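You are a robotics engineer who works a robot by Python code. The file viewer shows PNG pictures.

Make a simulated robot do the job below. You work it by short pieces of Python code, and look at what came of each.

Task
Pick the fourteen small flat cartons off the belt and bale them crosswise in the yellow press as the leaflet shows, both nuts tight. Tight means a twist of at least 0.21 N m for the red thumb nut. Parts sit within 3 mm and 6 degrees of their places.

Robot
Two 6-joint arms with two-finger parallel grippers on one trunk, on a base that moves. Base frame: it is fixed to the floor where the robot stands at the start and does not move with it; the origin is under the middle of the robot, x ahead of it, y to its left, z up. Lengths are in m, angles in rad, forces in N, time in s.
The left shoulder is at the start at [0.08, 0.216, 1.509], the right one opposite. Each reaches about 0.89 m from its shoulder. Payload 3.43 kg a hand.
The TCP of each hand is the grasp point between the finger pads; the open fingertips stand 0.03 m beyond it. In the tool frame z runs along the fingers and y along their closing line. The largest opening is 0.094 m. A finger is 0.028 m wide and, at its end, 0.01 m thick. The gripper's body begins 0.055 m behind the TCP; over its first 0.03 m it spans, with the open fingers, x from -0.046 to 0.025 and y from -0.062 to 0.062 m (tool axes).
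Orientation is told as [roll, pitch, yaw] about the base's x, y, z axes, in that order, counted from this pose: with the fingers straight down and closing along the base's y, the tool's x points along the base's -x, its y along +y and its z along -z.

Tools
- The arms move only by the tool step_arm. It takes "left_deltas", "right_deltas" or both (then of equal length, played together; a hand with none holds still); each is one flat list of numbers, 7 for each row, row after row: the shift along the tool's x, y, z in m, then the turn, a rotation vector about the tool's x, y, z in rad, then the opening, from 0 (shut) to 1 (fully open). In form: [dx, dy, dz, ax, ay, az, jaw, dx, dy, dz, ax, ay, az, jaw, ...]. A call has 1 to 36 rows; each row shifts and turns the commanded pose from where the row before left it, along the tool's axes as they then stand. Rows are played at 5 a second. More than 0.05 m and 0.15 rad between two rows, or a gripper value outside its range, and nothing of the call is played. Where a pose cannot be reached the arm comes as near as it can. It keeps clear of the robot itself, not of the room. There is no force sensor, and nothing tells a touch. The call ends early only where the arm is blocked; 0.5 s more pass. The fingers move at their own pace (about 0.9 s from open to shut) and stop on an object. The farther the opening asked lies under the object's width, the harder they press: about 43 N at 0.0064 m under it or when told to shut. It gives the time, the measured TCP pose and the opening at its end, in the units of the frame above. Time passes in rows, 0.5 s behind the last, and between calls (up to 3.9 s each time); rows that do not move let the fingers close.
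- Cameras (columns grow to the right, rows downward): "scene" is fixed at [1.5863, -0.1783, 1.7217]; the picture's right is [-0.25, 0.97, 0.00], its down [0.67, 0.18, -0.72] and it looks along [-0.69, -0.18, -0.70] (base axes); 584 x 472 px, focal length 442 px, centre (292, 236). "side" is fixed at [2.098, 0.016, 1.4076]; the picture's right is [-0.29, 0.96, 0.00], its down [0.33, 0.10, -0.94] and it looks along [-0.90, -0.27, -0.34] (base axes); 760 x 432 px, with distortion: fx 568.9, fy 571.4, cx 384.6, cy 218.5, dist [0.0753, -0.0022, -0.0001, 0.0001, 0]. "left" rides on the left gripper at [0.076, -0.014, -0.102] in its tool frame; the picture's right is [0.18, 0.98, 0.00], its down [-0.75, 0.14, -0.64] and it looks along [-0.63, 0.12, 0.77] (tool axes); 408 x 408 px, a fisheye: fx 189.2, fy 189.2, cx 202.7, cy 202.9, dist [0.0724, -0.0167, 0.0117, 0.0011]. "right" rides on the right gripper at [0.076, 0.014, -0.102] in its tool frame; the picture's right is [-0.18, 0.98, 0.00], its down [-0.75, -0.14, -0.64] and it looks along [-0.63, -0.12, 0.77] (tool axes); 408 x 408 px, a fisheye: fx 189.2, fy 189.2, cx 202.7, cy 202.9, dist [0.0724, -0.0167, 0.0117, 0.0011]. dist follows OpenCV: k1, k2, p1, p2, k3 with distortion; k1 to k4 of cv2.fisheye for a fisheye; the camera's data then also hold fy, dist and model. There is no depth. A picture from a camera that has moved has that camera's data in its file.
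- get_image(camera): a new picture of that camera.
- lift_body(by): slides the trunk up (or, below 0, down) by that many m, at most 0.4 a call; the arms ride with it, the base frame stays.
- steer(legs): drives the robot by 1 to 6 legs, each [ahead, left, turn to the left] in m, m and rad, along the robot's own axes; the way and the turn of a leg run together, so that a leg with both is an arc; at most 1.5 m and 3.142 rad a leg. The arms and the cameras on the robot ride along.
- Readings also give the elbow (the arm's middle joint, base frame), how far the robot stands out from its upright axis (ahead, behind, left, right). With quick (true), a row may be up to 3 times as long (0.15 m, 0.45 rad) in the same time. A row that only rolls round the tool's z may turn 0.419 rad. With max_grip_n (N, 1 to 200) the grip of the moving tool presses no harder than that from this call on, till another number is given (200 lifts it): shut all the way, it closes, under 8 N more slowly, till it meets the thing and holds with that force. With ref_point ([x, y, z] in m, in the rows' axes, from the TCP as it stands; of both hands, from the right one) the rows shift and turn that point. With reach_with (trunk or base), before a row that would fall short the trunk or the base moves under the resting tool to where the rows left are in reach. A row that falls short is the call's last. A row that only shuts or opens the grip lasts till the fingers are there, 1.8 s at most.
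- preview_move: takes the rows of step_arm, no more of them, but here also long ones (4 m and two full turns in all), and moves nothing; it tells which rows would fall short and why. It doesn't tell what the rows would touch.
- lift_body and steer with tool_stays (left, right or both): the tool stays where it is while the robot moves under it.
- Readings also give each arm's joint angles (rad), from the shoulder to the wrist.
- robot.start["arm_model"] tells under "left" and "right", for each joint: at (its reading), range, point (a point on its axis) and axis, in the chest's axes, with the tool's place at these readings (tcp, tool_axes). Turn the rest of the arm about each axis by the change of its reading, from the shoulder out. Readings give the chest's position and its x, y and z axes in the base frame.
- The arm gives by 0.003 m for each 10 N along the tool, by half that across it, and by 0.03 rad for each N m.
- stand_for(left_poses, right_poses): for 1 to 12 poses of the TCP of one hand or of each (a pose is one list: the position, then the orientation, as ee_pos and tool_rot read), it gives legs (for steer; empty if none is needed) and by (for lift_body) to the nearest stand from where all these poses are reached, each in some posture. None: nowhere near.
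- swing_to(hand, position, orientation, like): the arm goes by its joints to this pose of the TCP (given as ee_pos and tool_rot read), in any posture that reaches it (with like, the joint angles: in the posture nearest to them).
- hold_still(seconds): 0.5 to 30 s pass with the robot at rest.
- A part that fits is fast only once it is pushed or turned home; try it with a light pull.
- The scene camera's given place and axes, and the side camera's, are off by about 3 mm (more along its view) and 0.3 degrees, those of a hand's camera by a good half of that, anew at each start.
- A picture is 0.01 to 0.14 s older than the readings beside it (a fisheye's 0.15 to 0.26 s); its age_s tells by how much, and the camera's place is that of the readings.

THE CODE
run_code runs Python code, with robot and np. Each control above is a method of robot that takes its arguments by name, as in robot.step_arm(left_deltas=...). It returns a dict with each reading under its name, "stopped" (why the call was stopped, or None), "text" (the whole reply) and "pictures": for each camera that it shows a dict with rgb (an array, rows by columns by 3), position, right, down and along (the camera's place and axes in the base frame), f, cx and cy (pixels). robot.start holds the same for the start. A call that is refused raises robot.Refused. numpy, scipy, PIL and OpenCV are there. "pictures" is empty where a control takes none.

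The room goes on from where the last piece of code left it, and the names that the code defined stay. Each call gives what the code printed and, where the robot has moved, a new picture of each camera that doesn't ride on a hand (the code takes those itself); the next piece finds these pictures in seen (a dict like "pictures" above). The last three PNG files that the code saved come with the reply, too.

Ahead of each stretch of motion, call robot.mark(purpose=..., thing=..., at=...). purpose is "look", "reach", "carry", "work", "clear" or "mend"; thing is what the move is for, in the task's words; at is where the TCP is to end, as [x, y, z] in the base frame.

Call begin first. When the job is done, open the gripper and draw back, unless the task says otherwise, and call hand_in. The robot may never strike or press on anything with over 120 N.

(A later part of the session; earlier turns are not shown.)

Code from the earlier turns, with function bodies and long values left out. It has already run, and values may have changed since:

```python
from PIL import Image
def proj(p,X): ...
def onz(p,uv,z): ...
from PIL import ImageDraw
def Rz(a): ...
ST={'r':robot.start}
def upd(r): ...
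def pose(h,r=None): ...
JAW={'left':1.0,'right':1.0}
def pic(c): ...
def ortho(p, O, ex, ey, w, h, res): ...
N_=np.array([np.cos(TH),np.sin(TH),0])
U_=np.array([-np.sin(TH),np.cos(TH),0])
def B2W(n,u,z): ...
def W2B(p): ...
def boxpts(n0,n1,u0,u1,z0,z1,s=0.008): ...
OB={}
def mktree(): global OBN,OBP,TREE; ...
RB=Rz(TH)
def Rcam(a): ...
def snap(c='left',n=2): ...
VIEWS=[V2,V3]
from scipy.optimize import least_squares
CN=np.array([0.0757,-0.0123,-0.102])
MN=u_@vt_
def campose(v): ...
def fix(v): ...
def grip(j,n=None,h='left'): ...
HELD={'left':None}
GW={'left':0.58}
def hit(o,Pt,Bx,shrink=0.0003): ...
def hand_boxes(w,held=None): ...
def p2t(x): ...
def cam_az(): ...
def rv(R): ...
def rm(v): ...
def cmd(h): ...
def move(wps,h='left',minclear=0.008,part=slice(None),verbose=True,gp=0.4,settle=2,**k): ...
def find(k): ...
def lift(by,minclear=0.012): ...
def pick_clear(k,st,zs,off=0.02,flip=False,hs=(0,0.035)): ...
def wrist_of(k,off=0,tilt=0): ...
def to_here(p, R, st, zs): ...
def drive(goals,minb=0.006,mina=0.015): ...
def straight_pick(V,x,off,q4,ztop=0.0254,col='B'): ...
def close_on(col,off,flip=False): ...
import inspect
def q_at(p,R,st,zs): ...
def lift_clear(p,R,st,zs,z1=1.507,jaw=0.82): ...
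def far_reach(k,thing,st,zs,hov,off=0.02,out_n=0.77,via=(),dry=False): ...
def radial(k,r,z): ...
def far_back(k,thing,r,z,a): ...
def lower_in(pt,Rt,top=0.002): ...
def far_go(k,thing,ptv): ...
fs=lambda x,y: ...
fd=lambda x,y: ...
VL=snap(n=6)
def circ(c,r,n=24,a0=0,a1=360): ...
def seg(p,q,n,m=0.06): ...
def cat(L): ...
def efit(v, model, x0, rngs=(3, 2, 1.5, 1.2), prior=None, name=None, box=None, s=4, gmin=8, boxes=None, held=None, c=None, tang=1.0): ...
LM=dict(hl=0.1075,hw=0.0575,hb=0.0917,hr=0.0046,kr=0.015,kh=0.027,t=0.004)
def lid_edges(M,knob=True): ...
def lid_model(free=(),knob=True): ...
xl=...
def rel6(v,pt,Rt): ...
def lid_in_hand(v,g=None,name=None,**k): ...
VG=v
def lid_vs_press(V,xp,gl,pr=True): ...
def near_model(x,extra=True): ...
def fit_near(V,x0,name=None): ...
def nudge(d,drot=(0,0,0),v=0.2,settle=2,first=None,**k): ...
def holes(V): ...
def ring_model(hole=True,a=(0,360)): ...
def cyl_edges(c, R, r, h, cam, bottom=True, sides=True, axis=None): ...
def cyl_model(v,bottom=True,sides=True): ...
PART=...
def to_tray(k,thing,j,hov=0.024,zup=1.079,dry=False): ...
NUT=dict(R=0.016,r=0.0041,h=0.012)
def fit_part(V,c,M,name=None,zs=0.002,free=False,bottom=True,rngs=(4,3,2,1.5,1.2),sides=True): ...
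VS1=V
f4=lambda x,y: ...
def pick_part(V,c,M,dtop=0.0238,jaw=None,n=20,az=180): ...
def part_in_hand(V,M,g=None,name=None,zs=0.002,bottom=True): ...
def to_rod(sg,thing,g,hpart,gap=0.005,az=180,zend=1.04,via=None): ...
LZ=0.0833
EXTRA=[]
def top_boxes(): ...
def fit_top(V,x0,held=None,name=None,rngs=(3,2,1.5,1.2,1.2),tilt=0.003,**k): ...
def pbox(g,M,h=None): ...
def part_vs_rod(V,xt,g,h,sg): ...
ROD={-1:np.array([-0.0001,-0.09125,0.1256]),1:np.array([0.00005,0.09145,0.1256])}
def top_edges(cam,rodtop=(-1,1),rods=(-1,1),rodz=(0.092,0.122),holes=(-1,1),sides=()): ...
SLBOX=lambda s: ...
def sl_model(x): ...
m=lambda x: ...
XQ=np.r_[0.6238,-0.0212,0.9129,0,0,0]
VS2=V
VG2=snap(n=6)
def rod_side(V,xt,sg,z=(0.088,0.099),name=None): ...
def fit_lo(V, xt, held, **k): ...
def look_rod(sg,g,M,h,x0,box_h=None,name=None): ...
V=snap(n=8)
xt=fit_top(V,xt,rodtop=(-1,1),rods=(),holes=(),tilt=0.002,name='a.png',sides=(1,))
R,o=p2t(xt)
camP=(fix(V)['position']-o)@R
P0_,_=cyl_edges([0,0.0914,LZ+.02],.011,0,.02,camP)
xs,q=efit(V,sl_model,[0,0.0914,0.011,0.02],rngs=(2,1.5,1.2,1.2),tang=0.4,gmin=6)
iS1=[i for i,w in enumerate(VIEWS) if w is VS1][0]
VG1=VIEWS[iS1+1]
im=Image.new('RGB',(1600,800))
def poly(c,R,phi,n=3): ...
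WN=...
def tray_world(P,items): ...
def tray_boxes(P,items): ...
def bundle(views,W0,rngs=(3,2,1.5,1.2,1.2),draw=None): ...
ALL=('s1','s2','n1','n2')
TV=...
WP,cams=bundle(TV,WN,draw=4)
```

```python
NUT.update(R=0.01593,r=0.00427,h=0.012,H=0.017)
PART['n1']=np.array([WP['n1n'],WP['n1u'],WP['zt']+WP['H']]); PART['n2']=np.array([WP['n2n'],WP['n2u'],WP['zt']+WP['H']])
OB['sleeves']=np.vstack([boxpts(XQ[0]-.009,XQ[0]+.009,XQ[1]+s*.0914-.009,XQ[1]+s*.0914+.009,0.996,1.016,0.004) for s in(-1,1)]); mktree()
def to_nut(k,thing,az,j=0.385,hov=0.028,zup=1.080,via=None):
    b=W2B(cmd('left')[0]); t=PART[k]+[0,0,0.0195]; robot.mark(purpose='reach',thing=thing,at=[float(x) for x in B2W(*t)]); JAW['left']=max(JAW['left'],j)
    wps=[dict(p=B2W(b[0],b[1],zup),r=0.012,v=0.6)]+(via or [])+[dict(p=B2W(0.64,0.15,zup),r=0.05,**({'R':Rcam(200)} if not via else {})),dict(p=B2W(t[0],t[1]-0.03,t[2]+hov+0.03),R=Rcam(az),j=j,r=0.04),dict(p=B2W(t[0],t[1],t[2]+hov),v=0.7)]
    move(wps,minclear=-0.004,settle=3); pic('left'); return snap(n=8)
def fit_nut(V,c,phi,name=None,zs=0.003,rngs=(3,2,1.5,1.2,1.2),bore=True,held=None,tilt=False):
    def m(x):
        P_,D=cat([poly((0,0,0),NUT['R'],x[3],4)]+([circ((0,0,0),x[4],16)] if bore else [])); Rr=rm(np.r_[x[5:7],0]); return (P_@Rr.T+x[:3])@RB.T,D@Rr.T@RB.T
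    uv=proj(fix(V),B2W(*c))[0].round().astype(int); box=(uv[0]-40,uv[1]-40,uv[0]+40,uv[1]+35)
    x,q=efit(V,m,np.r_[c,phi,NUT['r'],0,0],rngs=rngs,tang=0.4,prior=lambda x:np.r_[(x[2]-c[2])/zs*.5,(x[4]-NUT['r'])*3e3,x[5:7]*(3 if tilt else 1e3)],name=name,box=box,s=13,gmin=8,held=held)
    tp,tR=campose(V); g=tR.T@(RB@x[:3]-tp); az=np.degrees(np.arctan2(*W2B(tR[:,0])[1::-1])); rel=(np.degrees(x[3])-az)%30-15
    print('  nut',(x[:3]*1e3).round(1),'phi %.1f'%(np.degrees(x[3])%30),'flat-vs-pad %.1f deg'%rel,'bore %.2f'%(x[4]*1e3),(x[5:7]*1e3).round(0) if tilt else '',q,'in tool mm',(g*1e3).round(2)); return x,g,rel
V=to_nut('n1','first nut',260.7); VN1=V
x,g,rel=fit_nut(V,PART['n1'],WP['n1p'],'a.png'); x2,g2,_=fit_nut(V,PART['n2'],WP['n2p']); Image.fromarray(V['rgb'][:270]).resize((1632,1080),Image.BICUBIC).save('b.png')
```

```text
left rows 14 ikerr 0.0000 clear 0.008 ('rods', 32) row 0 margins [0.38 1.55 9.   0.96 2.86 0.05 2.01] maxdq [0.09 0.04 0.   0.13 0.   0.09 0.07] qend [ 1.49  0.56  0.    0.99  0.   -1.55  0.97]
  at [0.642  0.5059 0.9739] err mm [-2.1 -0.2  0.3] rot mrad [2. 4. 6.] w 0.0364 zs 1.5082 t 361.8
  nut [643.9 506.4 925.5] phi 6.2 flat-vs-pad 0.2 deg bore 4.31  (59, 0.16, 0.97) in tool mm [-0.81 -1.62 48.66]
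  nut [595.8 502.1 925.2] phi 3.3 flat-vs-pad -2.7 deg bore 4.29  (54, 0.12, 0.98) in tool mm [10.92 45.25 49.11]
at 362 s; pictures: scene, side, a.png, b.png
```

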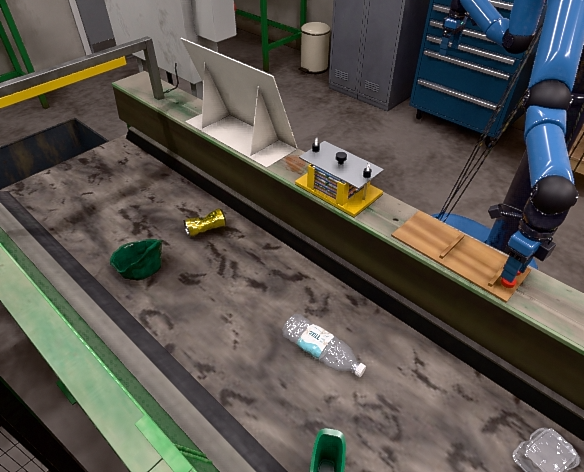

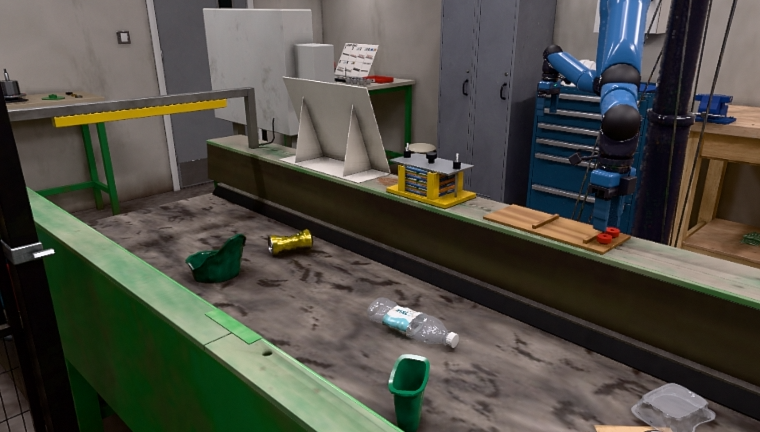

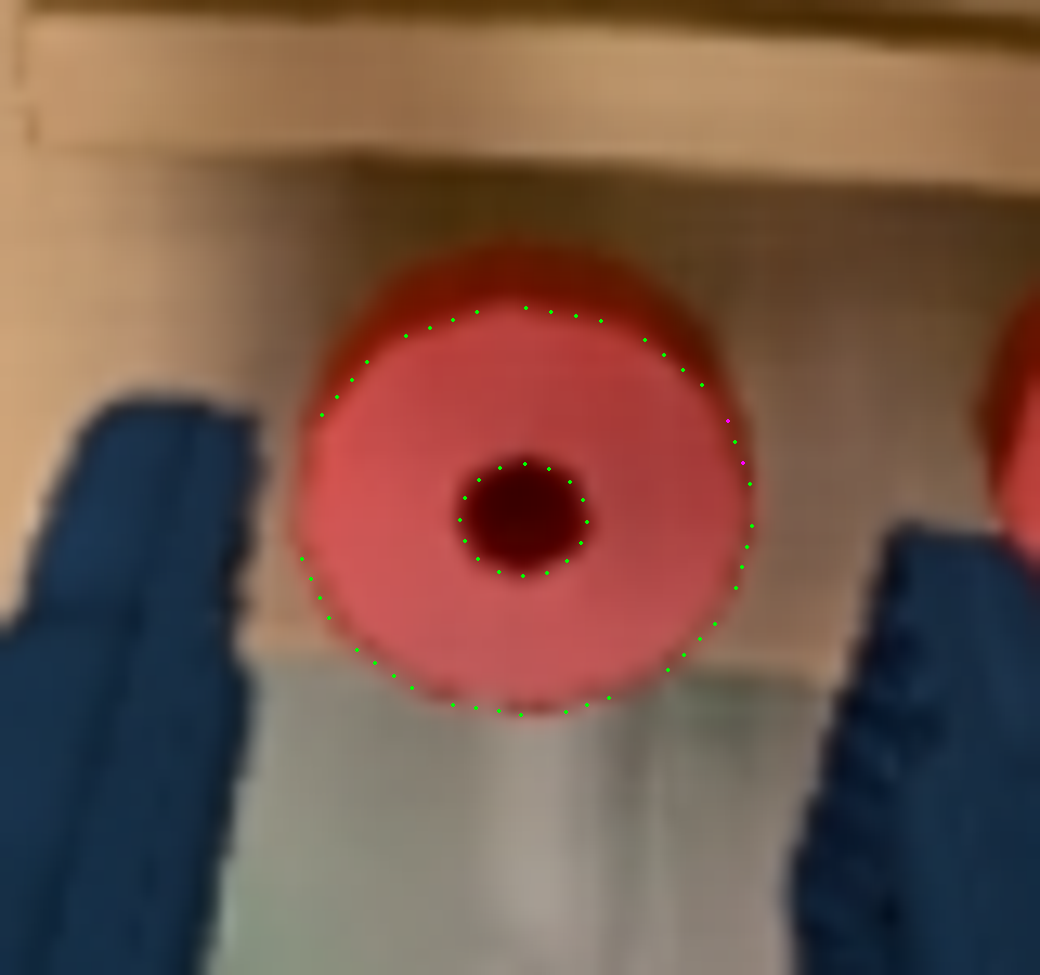

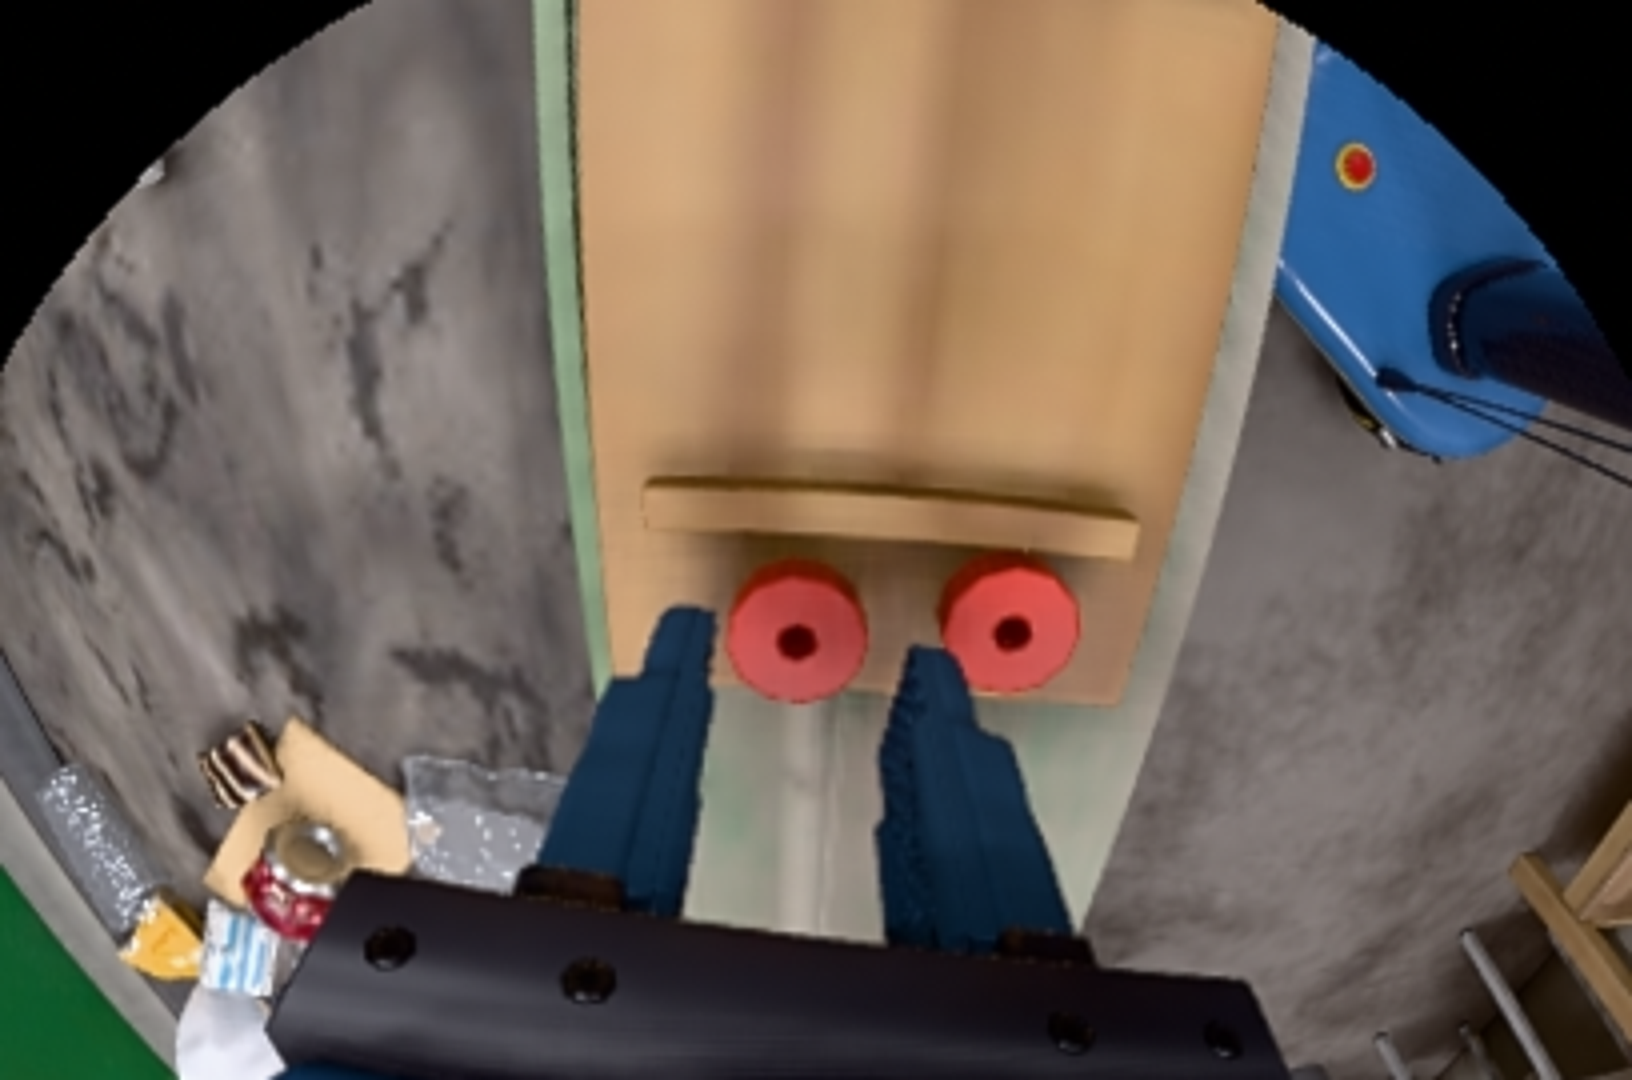

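```python
TV.append((VN1,('n1','n2')))
def part_from_bundle(k,V,cam,P):
    # the part's place in the tool frame, from the adjusted camera
    Rc=np.c_[cam['right'],cam['down'],cam['along']]; Xc=(B2W(P[k+'n'],P[k+'u'],P['zt']+P['H'])-cam['position'])@Rc; return CN+MN@Xc
WP,cams=bundle(TV,WP,rngs=(2,1.5,1.2)); gb=part_from_bundle('n1',V,cams[-1],WP); print(gb*1e3,{k:round(WP[k]*1e3,2) for k in('R','r','H','zt','n1p','n2p')})
def pick_nut(V,g,az,dtop=0.0195,n=15):
    tp,tR=campose(V); Rz_=rm(0.5*rv(Rcam(az)@tR.T))@tR; pt,Rt=rel6(V,tp+tR@(g-[0,-0.0002,0])+[0,0,dtop],Rz_); p0,_=cmd('left')
    move([dict(p=[pt[0],pt[1],p0[2]-0.010],R=Rt,r=0.004,v=0.3),dict(p=pt,v=0.3)],minclear=-0.02,verbose=False,settle=0,gp=0.2)
    grip(0,n); w=ST['r']['left_gripper_width']; assert 0.028<w<0.033,w; GW['left']=w/0.094
pick_nut(V,0.5*(gb+g),260.7)
VG3=snap(n=8); tp,tR=campose(VG3); x,gn,rel=fit_nut(VG3,W2B(tp+tR@[0,0,0.0195]),WP['n1p'],'a.png')
TV.append((VG3,('n1','n2'))); WP2,cams=bundle(TV,WP,rngs=(2,1.5,1.2)); gb=part_from_bundle('n1',VG3,cams[-1],WP2); print(gb*1e3)
```

```text
2011 0.106 0.986
[[-0.4  0.2 -1.  -0.  -1.1  0. ]
 [ 0.1  1.5  0.4 -2.  -1.7  0.1]
 [ 0.3  0.3 -0.1  0.7 -0.1 -0.8]
 [-0.2 -0.3 -0.   1.6 -0.2  0.7]
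 [ 1.2 -0.2 -0.   1.3 -1.2  0.1]
 [-1.  -0.5  0.5 -1.  -1.8 -0.3]
 [ 0.2 -0.4 -0.  12.4 -1.1  0.6]]
[-0.3946 -1.7461 48.128 ] {'R': np.float64(15.94), 'r': np.float64(4.28), 'H': np.float64(17.0), 'zt': np.float64(909.01), 'n1p': np.float64(103.82), 'n2p': np.float64(81.72)}
  at [0.6434 0.5059 0.9456] err mm [-1.4 -0.6  0.8] rot mrad [2. 5. 7.] w 0.0364 zs 1.5082 t 363.0
  grip 0.03 [0.6436 0.5058 0.9452] None t 364.0
  nut [645.4 507.1 925. ] phi 6.8 flat-vs-pad 1.1 deg bore 4.41  (46, 0.17, 1.0) in tool mm [-1.53 -0.27 20.85]
2168 0.111 0.986
[[-0.3  0.1 -0.8 -0.3 -1.3  0.2]
 [ 0.2  1.4  0.5 -2.4 -2.   0.3]
 [ 0.4  0.2  0.  -0.   0.  -0.9]
 [-0.2 -0.4  0.1  1.2 -0.4  0.8]
 [ 1.3 -0.3  0.1  1.3 -1.1  0.4]
 [-0.9 -0.6  0.6 -1.3 -1.8  0.1]
 [ 0.3 -0.5  0.1 11.5 -1.9  0.3]
 [-0.4  0.5 -1.1 16.3 -1.4 -1. ]]
[-0.1636 -0.192  18.7288]
at 364 s; pictures: scene, side, a.png
```

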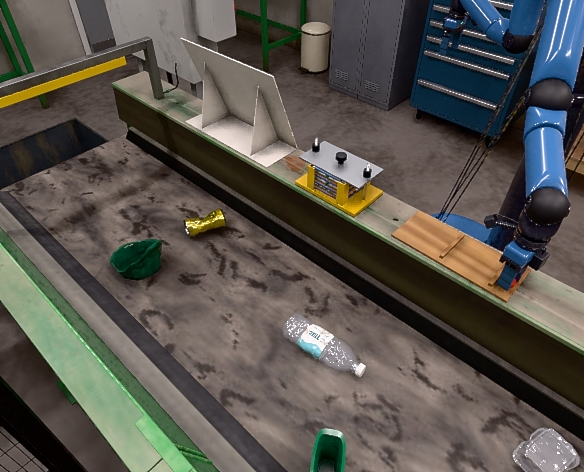

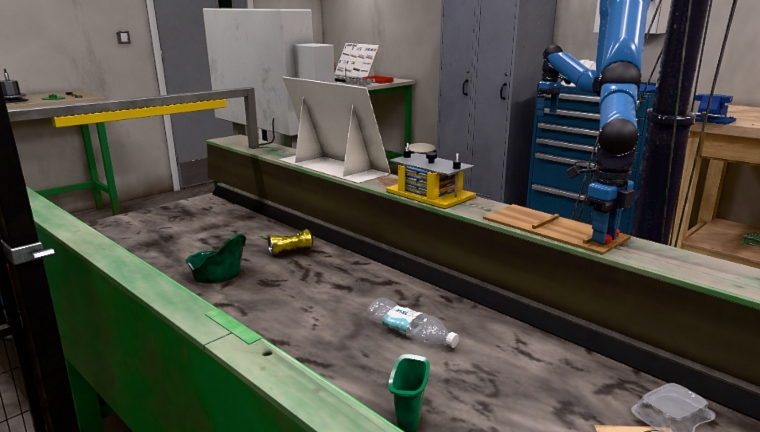

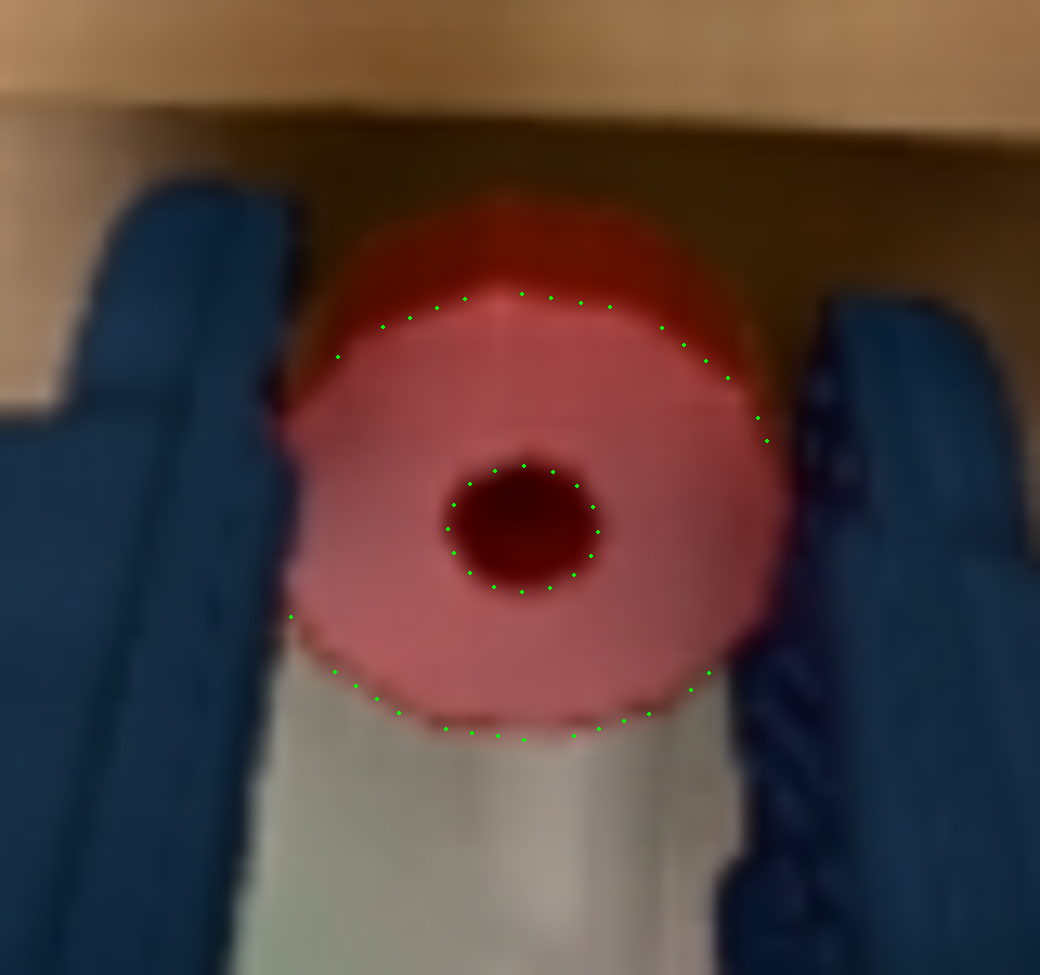

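```python
sb=inspect.getsource(bundle).replace("(d[:,:3]/0.001*.25).ravel(),(d[:,3:]/0.002*.25).ravel()","np.repeat((d[:,:3]/0.001*.05).ravel(),25),np.repeat((d[:,3:]/0.002*.05).ravel(),25)"); exec(sb,globals()); SRC_B=sb
st_=inspect.getsource(tray_world).replace("    for k in ('r2u',)","    if 'far' in items: L+=[seg(T((P['nf'],0.25,z)),T((P['nf'],P['u1'],z)),50,.02),seg(T((P['rn1'],P['r2u']-P['rw'],z+P['rh'])),T((P['rn1'],P['r2u']+P['rw'],z+P['rh'])),4,.25)]\n    for k in ('r2u',)"); exec(st_,globals()); SRC_T=st_
W0=dict(WP); W0['nf']=float(W2B(onz(fix(VN1),f4(590,450),0.909)[0])[0]); W0['u0']=0.22; print(W0['nf'])
TV[6]=(VN1,('n1','n2','far')); TV[7]=(VG3,('n2','far'))
WP2,cams=bundle(TV,W0,rngs=(2.5,1.5,1.2),draw=7); print(part_from_bundle('n1',VN1,cams[6],WP2)*1e3,part_from_bundle('n1',VG3,cams[7],WP2)*1e3,{k:round(WP2[k]*1e3,2) for k in('R','r','H','zt','nf','n0')})
for w,c,ph in((VG3,PART['n2'],WP['n2p']),): fit_nut(w,c,ph)
```

```text
0.6901913635365344
2171 0.109 0.985
[[-0.4 -0.  -0.9 -0.4 -1.2  0.5]
 [ 0.1  1.3  0.5 -2.6 -1.7  0.6]
 [ 0.3  0.2 -0.1  0.1  0.4 -0.4]
 [-0.2 -0.4 -0.   1.2 -0.   1.1]
 [ 1.2 -0.3  0.   1.  -0.9  0.6]
 [-1.  -0.6  0.5 -1.1 -1.3  0.4]
 [ 0.2 -0.3  0.3  3.6 -2.1 -0.2]
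 [-0.3  0.1 -0.3  5.2 -2.7 -2.1]]
[-0.5862 -1.6663 48.6345] [-0.4925  0.3388 19.6998] {'R': np.float64(15.95), 'r': np.float64(4.29), 'H': np.float64(16.9), 'zt': np.float64(908.94), 'nf': np.float64(689.94), 'n0': np.float64(556.01)}
  nut [595.  504.4 921.4] phi 5.1 flat-vs-pad -0.7 deg bore 4.49  (54, 0.13, 0.98) in tool mm [ 9.2  49.04 24.42]
at 364 s; pictures: a.png
```

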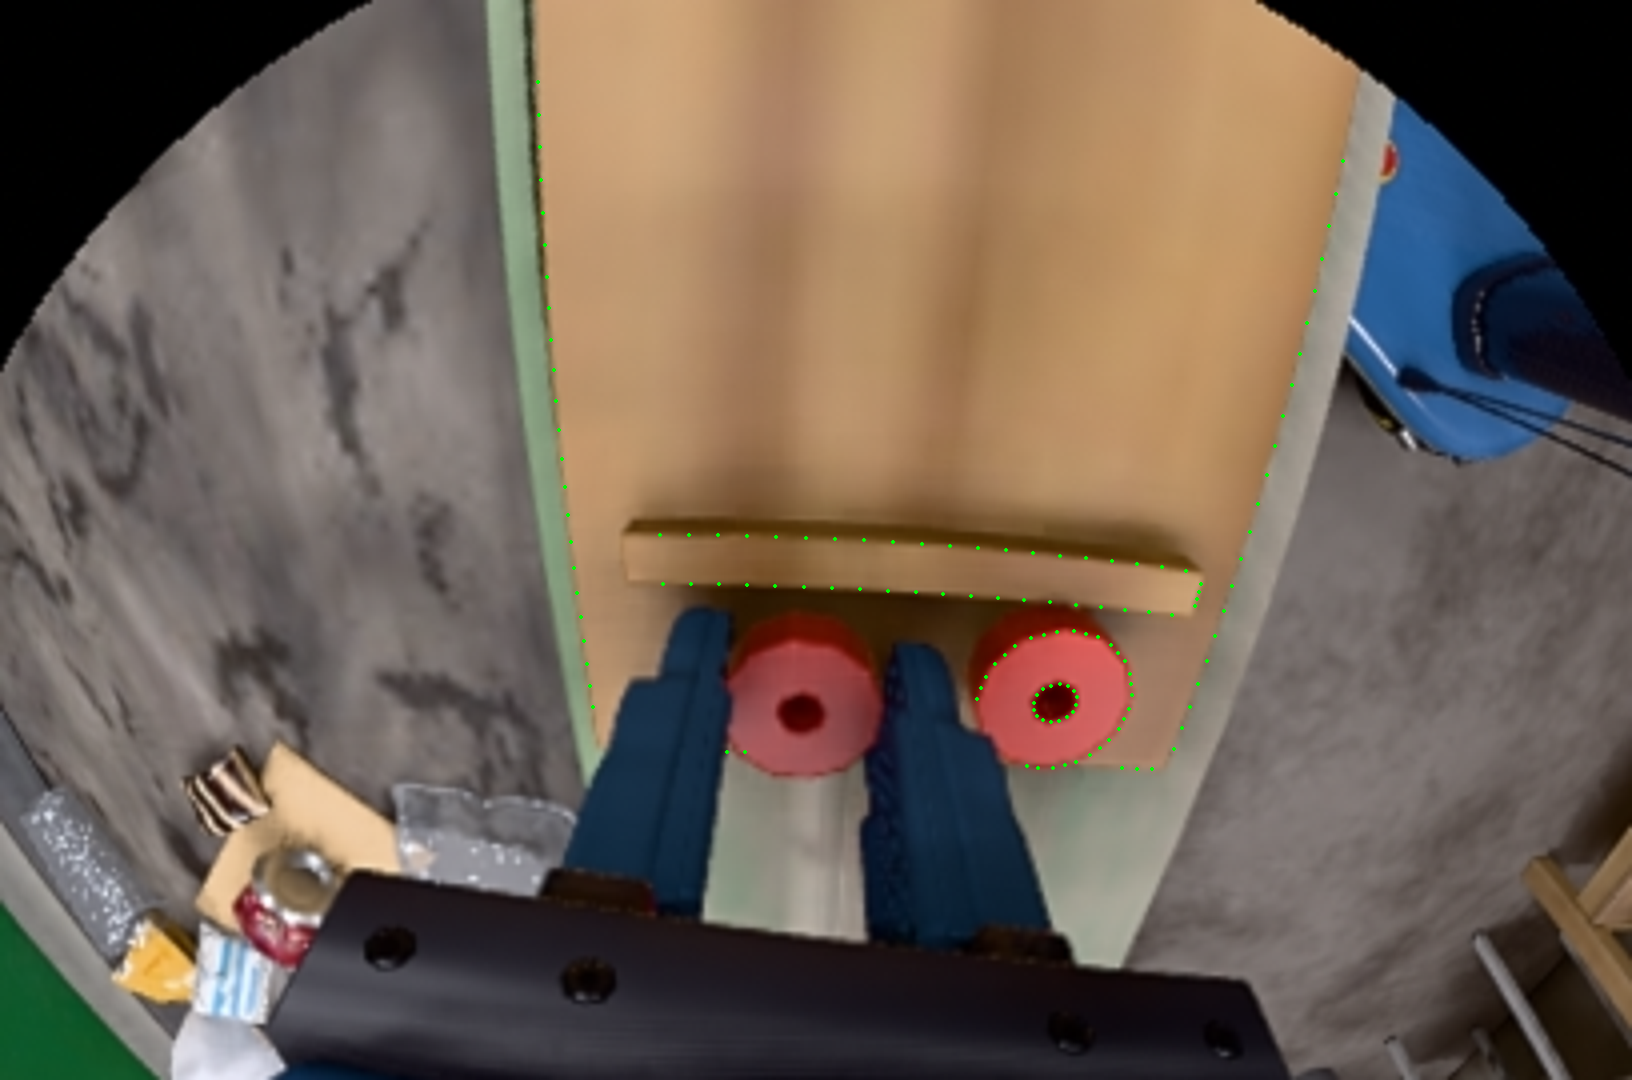

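```python
def cam_az(R): return np.degrees(np.arctan2(*W2B(R[:,0])[1::-1]))%360
def to_rod(sg,thing,g,hpart,gap=0.005,az=180,zend=1.04):
    t=XQ[:3]+ROD[sg]; R=Rcam(az); tip=np.array([g[0],g[1],g[2]+hpart]); pt=RB@(t+[0,0,gap])-R@tip
    robot.mark(purpose='carry',thing=thing,at=[float(x) for x in pt-[0,0,gap+0.001]])
    p0,R0=cmd('left'); b=W2B(pt); a0=cam_az(R0)
    wps=[dict(p=p0+[0,0,0.035],r=0.02,v=0.6)]
    wps+=[dict(p=B2W(0.665,0.17,b[2]+0.006),R=Rcam(0.5*(az+a0)),r=0.06)] if sg==-1 else [dict(p=B2W(0.645,0.15,b[2]+0.003),R=R,r=0.04)]
    wps+=[dict(p=pt+B2W(0.002,0.025,0.002),R=R,r=0.012),dict(p=pt,v=0.35)]
    move(wps,minclear=-0.008,settle=3); pic('left'); return snap(n=8)
gn=np.array([-0.0007,-0.0003,0.0197]); HELD['left']=(np.array([[gn[0],gn[1],gn[2]+0.006]]),np.array([0.011]))
V=to_rod(-1,'first nut',gn,0.017,gap=0.0045,az=302); VR=V
Image.fromarray(V['rgb'][:270]).resize((1632,1080),Image.BICUBIC).save('b.png')
tp,tR=campose(V); x,g2,rel=fit_nut(V,W2B(tp+tR@gn),np.radians(cam_az(tR)+15+1),zs=1e-4)
hb=pbox(gn,NUT,0.013); xt=fit_top(V,XQ,held=hb,rodtop=(1,),rods=(),holes=(),sides=(-1,),tilt=0.002,name='a.png'); part_vs_rod(V,xt,gn,0.017,-1)
```

```text
left rows 17 ikerr 0.0001 clear -0.002 ('small', 36) row 0 margins [0.38 1.35 9.   0.84 2.86 0.08 0.18] maxdq [0.09 0.07 0.   0.15 0.   0.11 0.15] qend [ 0.36  0.81  0.    0.87 -0.   -1.68  2.82]
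  at [ 0.6236 -0.1133  1.0781] err mm [-0.2 -0.1 -1.6] rot mrad [-0. -4. -3.] w 0.03 zs 1.5082 t 368.1
  nut [ 624.7 -113.1 1058.3] phi 17.3 flat-vs-pad 0.5 deg bore 4.27  (40, 0.22, 0.95) in tool mm [-0.25 -0.44 19.71]
  top [ 0.624  -0.0216  0.9125 -0.0019  0.0008 -0.0002] (107, 0.15, 0.97)
  bottom-rod mm [ 0.36 -0.22  3.1 ] axis lean mrad [2.4 2.5]
at 368 s; pictures: scene, side, b.png, a.png
```

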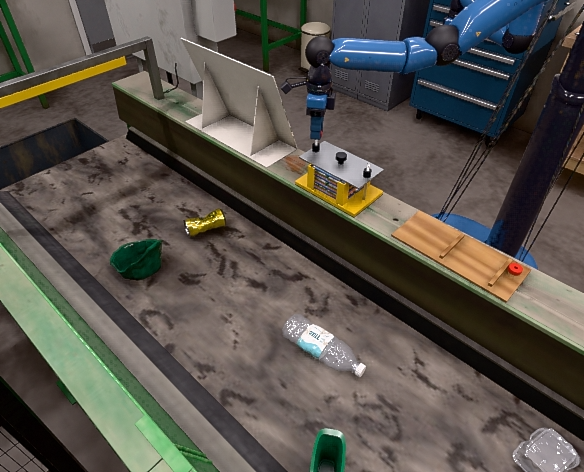

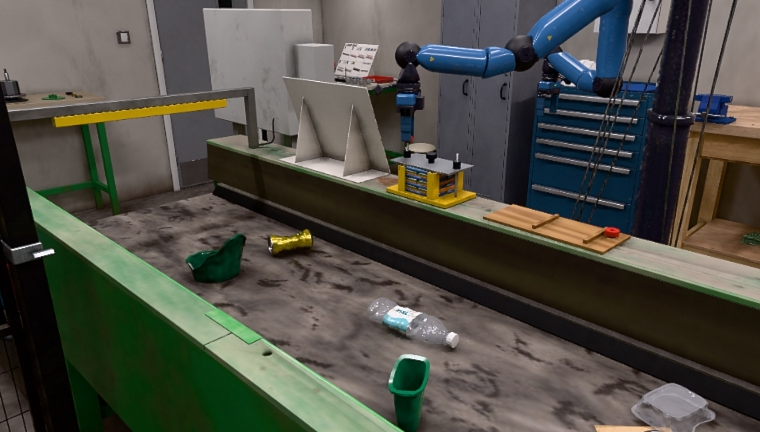

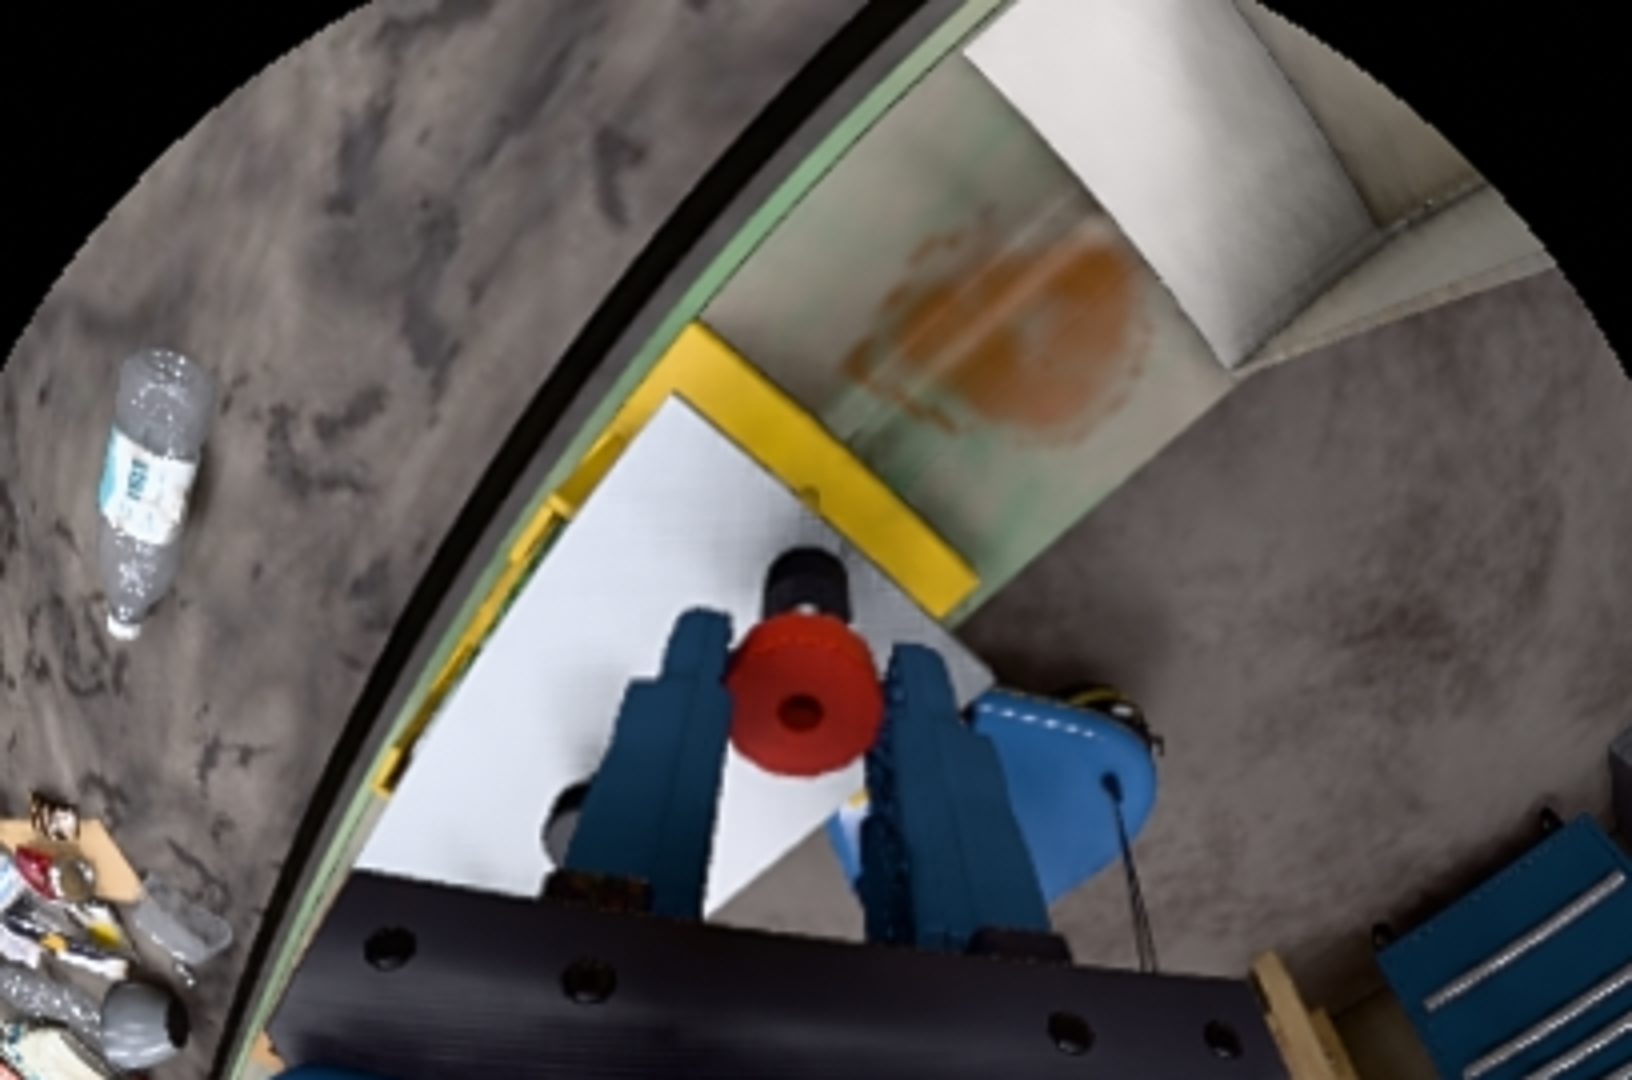

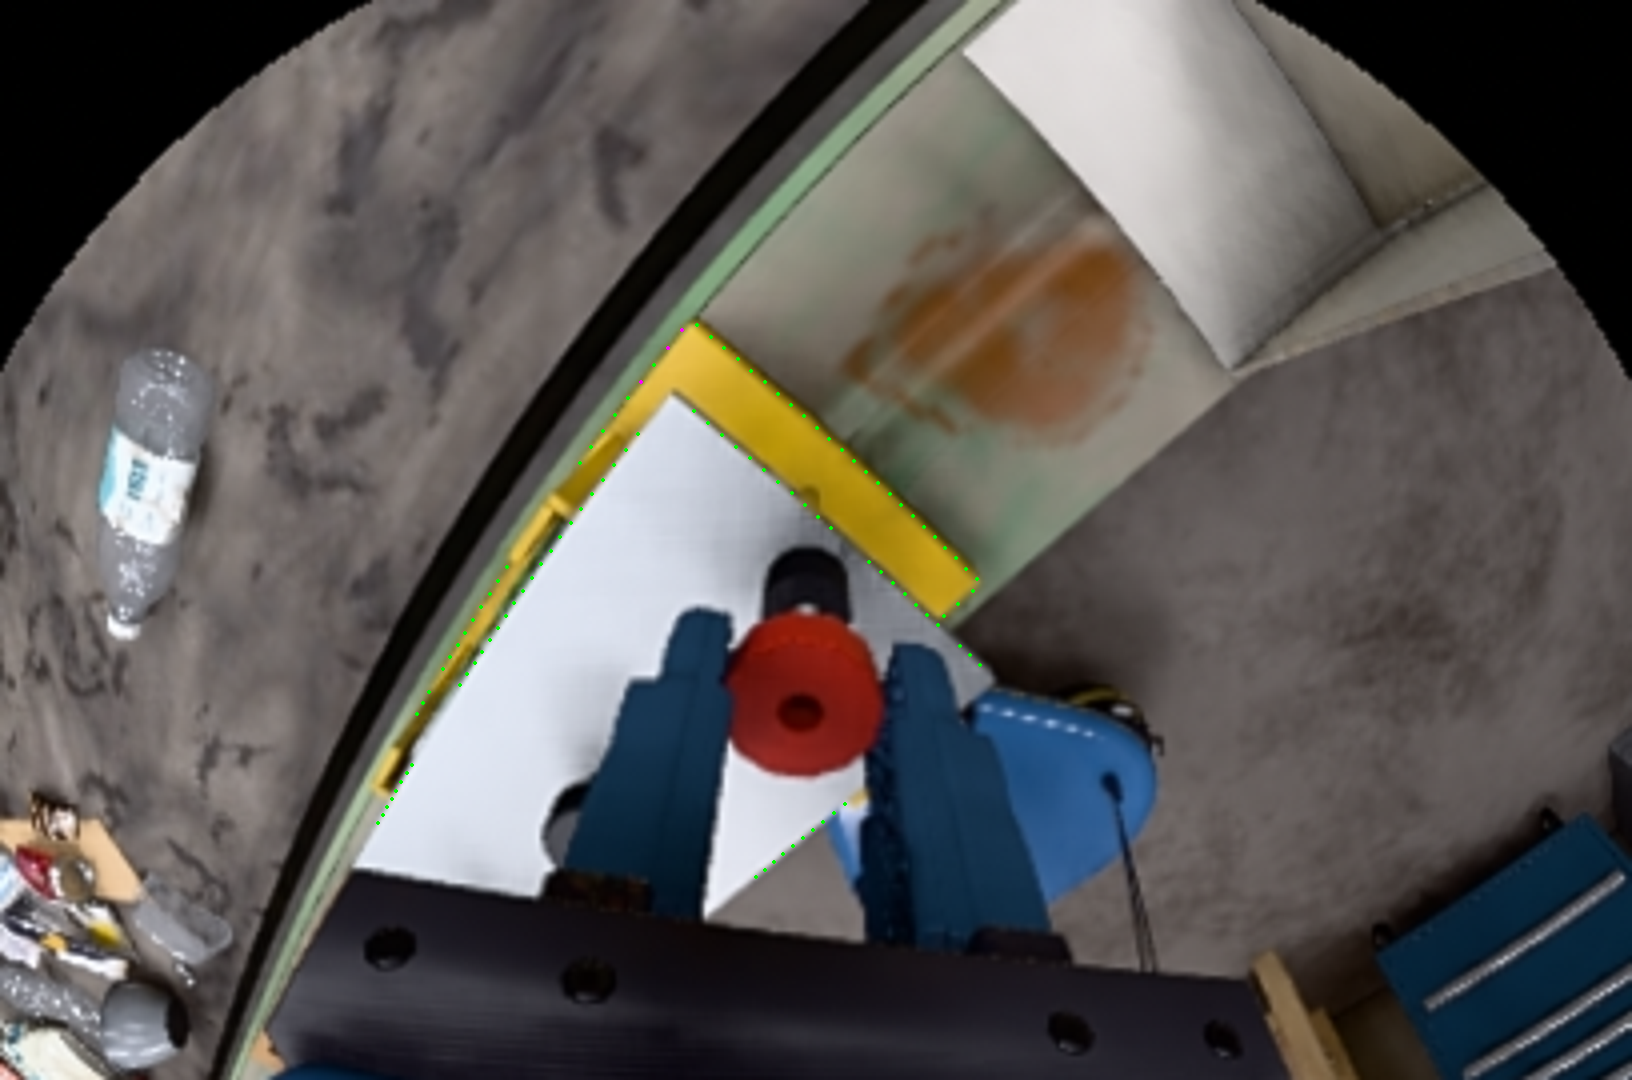

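```python
def sleeve_seen(V,xt,c0,held,name=None):
    R,o=p2t(xt); camP=(fix(V)['position']-o)@R
    def m(x):
        P_,D=cyl_edges([x[0],x[1],LZ+0.0199],0.01078,0,0.0199,camP); return P_@R.T+o,D@R.T
    uv=proj(fix(V),R@np.r_[c0,LZ+.01]+o)[0].round().astype(int)
    x,q=efit(V,m,c0,rngs=(1.5,1.2,1.2),tang=0.4,gmin=5,held=held,name=name,box=(uv[0]-30,uv[1]-20,uv[0]+30,uv[1]+55),s=14); print('  sleeve',(x*1e3).round(2),q); return x
SLC={-1:np.array([0.00071,-0.09209]),1:np.array([0.00082,0.09207])}
xs=sleeve_seen(V,xt,SLC[-1],hb,'a.png'); print('  shift',((xs-SLC[-1])*1e3).round(2))
# bore alone, in both pictures
for w in(VG3,VR):
    tp,tR=campose(w)
    m=lambda x:(lambda P_,D:(P_@tR.T+tp,D@tR.T))(*circ((x[0],x[1],0.0197),x[2],20))
    print((efit(w,m,[-0.0005,-0.0003,0.0043],rngs=(1.5,1.2,1.2),tang=0.3)[0]*1e3).round(2))
print(np.abs(VG3['rgb'][150:200,180:222].astype(float)-VR['rgb'][150:200,180:222]).mean())
```

```text
sleeve [  0.1  -91.86] (33, 0.1, 0.97)
  shift [-0.61  0.23]
[-0.58 -0.36  4.4 ]
[-0.48 -0.49  4.28]
46.5684126984127
at 368 s; pictures: a.png
```

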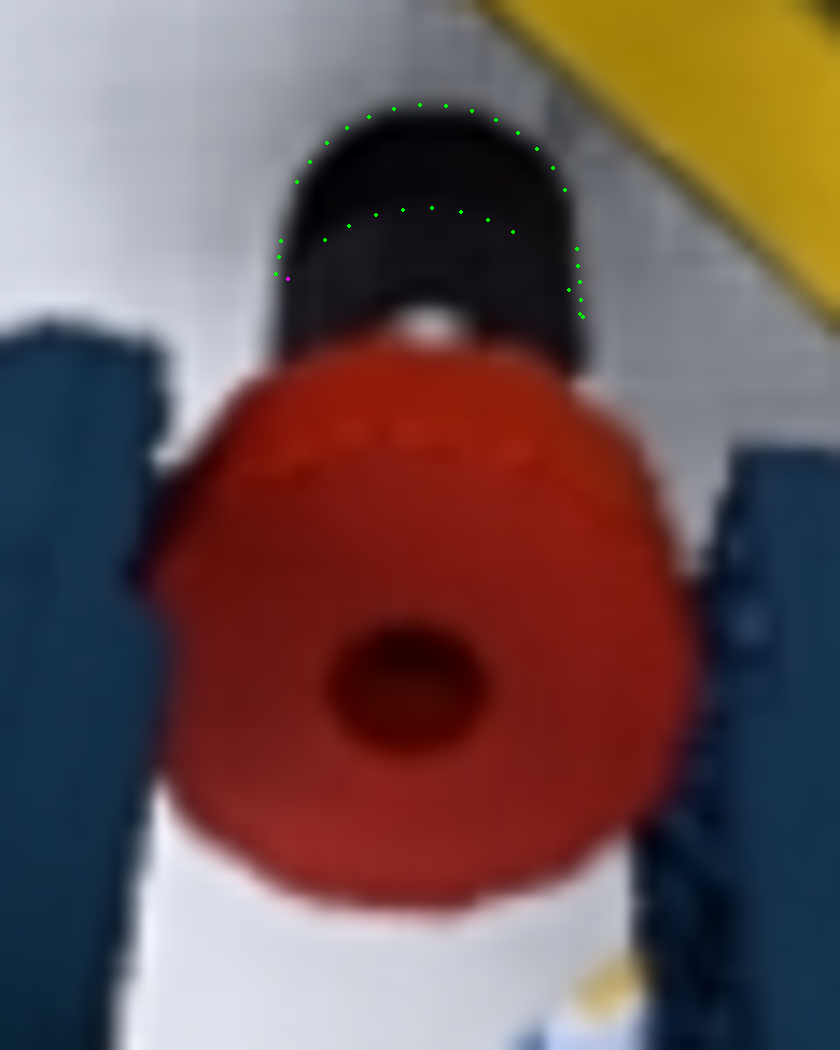

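```python
gn=np.array([-0.0005,-0.0004,0.0197])
def look_nut(sg,g,x0,name=None,n=6,sides=(-1,1)):
    pic('left'); V=snap(n=n); hb=pbox(g,NUT,0.013); xt=fit_top(V,x0,held=hb,rodtop=(-sg,),rods=(),holes=(),sides=sides,tilt=0.002,name=name); d,ax=part_vs_rod(V,xt,g,0.017,sg); return V,xt,d
def bore_xy(w,z):
    tp,tR=campose(w); m=lambda x:(lambda P_,D:(P_@tR.T+tp,D@tR.T))(*circ((x[0],x[1],z),x[2],20))
    x,q=efit(w,m,[-0.0005,-0.0003,0.0043],rngs=(2.5,1.5,1.2),tang=0.3); print('  bore in tool',(x*1e3).round(2),q); return x
def closeup(Vs,name='b.png',box=(165,130,240,205),s=10,g=0.7):
    w,h=(box[2]-box[0])*s,(box[3]-box[1])*s; im=Image.new('RGB',(w*len(Vs),h))
    for k,v in enumerate(Vs): im.paste(Image.fromarray(((v['rgb'][box[1]:box[3],box[0]:box[2]]/255.)**g*255).astype(np.uint8)).resize((w,h),Image.BICUBIC),(w*k,0))
    im.save(name)
nudge((-0.0003,0.0004,-0.0056),first=(-0.0003,0.0004,-0.0015),v=0.06)
V,xt,d=look_nut(-1,gn,xt,sides=(-1,)); bore_xy(V,0.0197); closeup([VR,V]); print(ST['r']['left_joint angles'])
```

```text
at [ 0.6233 -0.1134  1.0716] err mm [-0.1 -0.6 -1.9] rot mrad [ 1. -3. -2.] w 0.03 zs 1.5082 t 369.2
  top [ 0.6249 -0.0215  0.9138 -0.0016  0.0008 -0.0014] (109, 0.21, 0.98)
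  bottom-rod mm [ 0.15 -0.04 -2.59] axis lean mrad [2.4 3.3]
  bore in tool [-0.51 -0.55  4.23] (20, 0.06, 1.0)
[0.358, 0.806, 0.0, 0.862, -0.003, -1.667, 2.817]
at 369 s; pictures: scene, side, b.png
```

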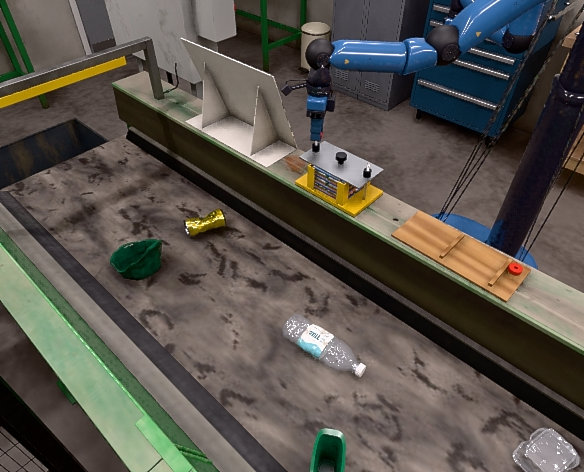

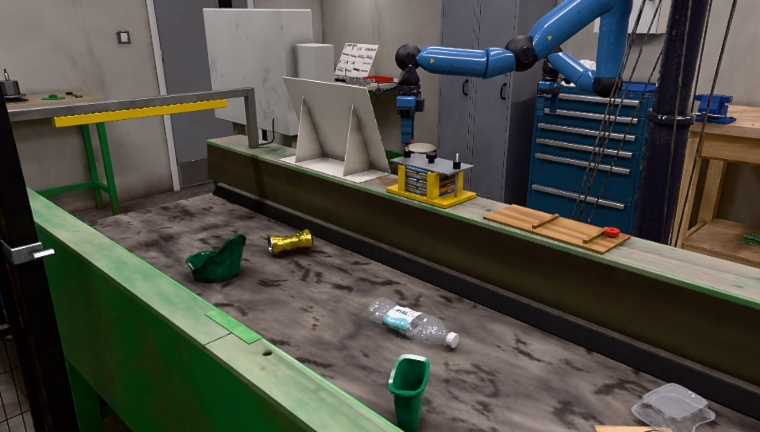

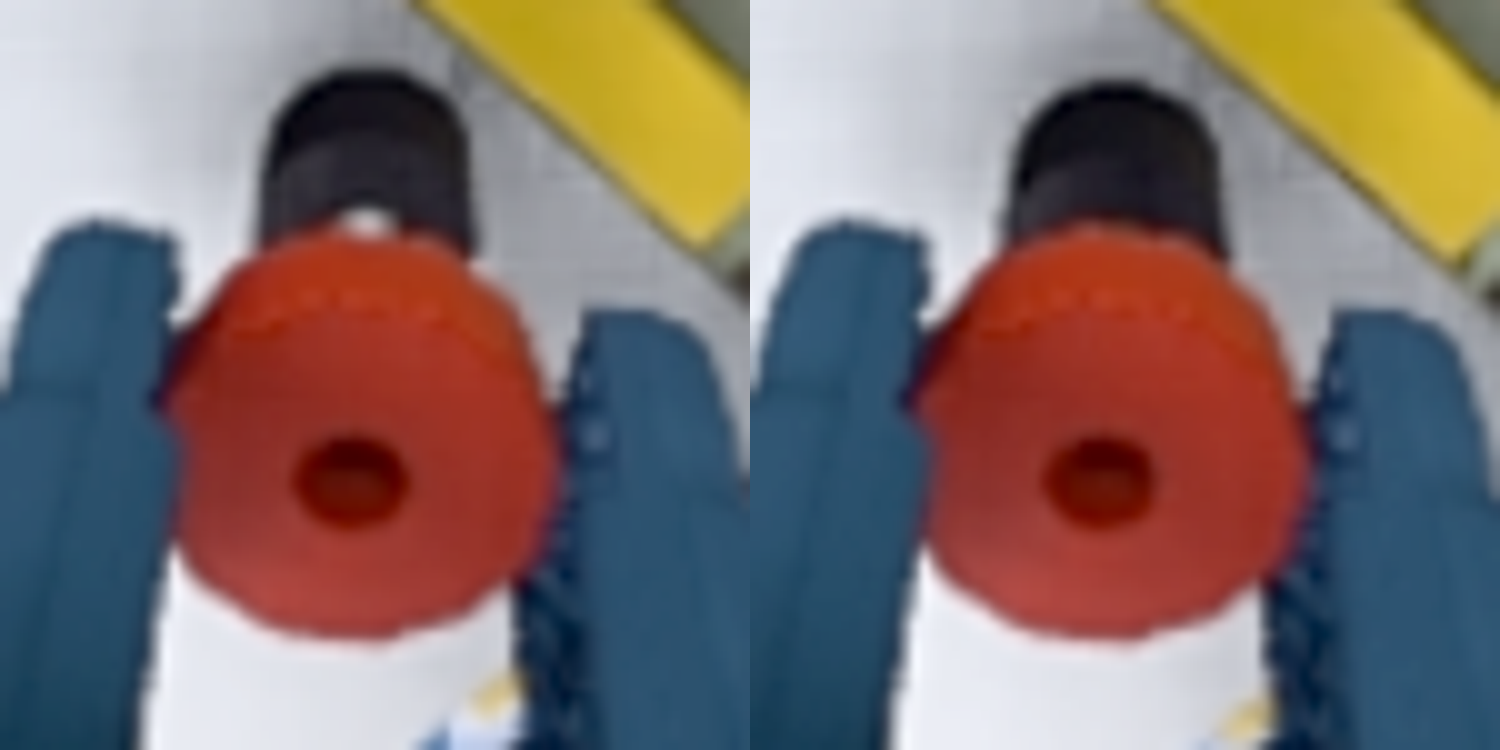

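```python
robot.mark(purpose='work',thing='first nut',at=[float(x) for x in B2W(XQ[0],XQ[1]-0.0914,1.053)])
V0=V; nudge((0,0,-0.003),v=0.06)
V,xt,d=look_nut(-1,gn,xt,sides=(-1,)); bore_xy(V,0.0197); closeup([V0,V]); print(ST['r']['left_joint angles'])
```

```text
at [ 0.6231 -0.1123  1.0705] err mm [-0.4  0.5  0. ] rot mrad [ 1. -2. -1.] w 0.03 zs 1.5082 t 370.3
  top [ 0.6265 -0.0216  0.9132 -0.0018  0.0004 -0.0005] (106, 0.21, 0.97)
  bottom-rod mm [ 0.02  0.05 -5.57] axis lean mrad [3.9 3.6]
  bore in tool [-0.49 -0.51  4.26] (20, 0.05, 1.0)
[0.358, 0.805, 0.0, 0.857, -0.003, -1.658, 2.817]
at 370 s; pictures: scene, side, b.png
```

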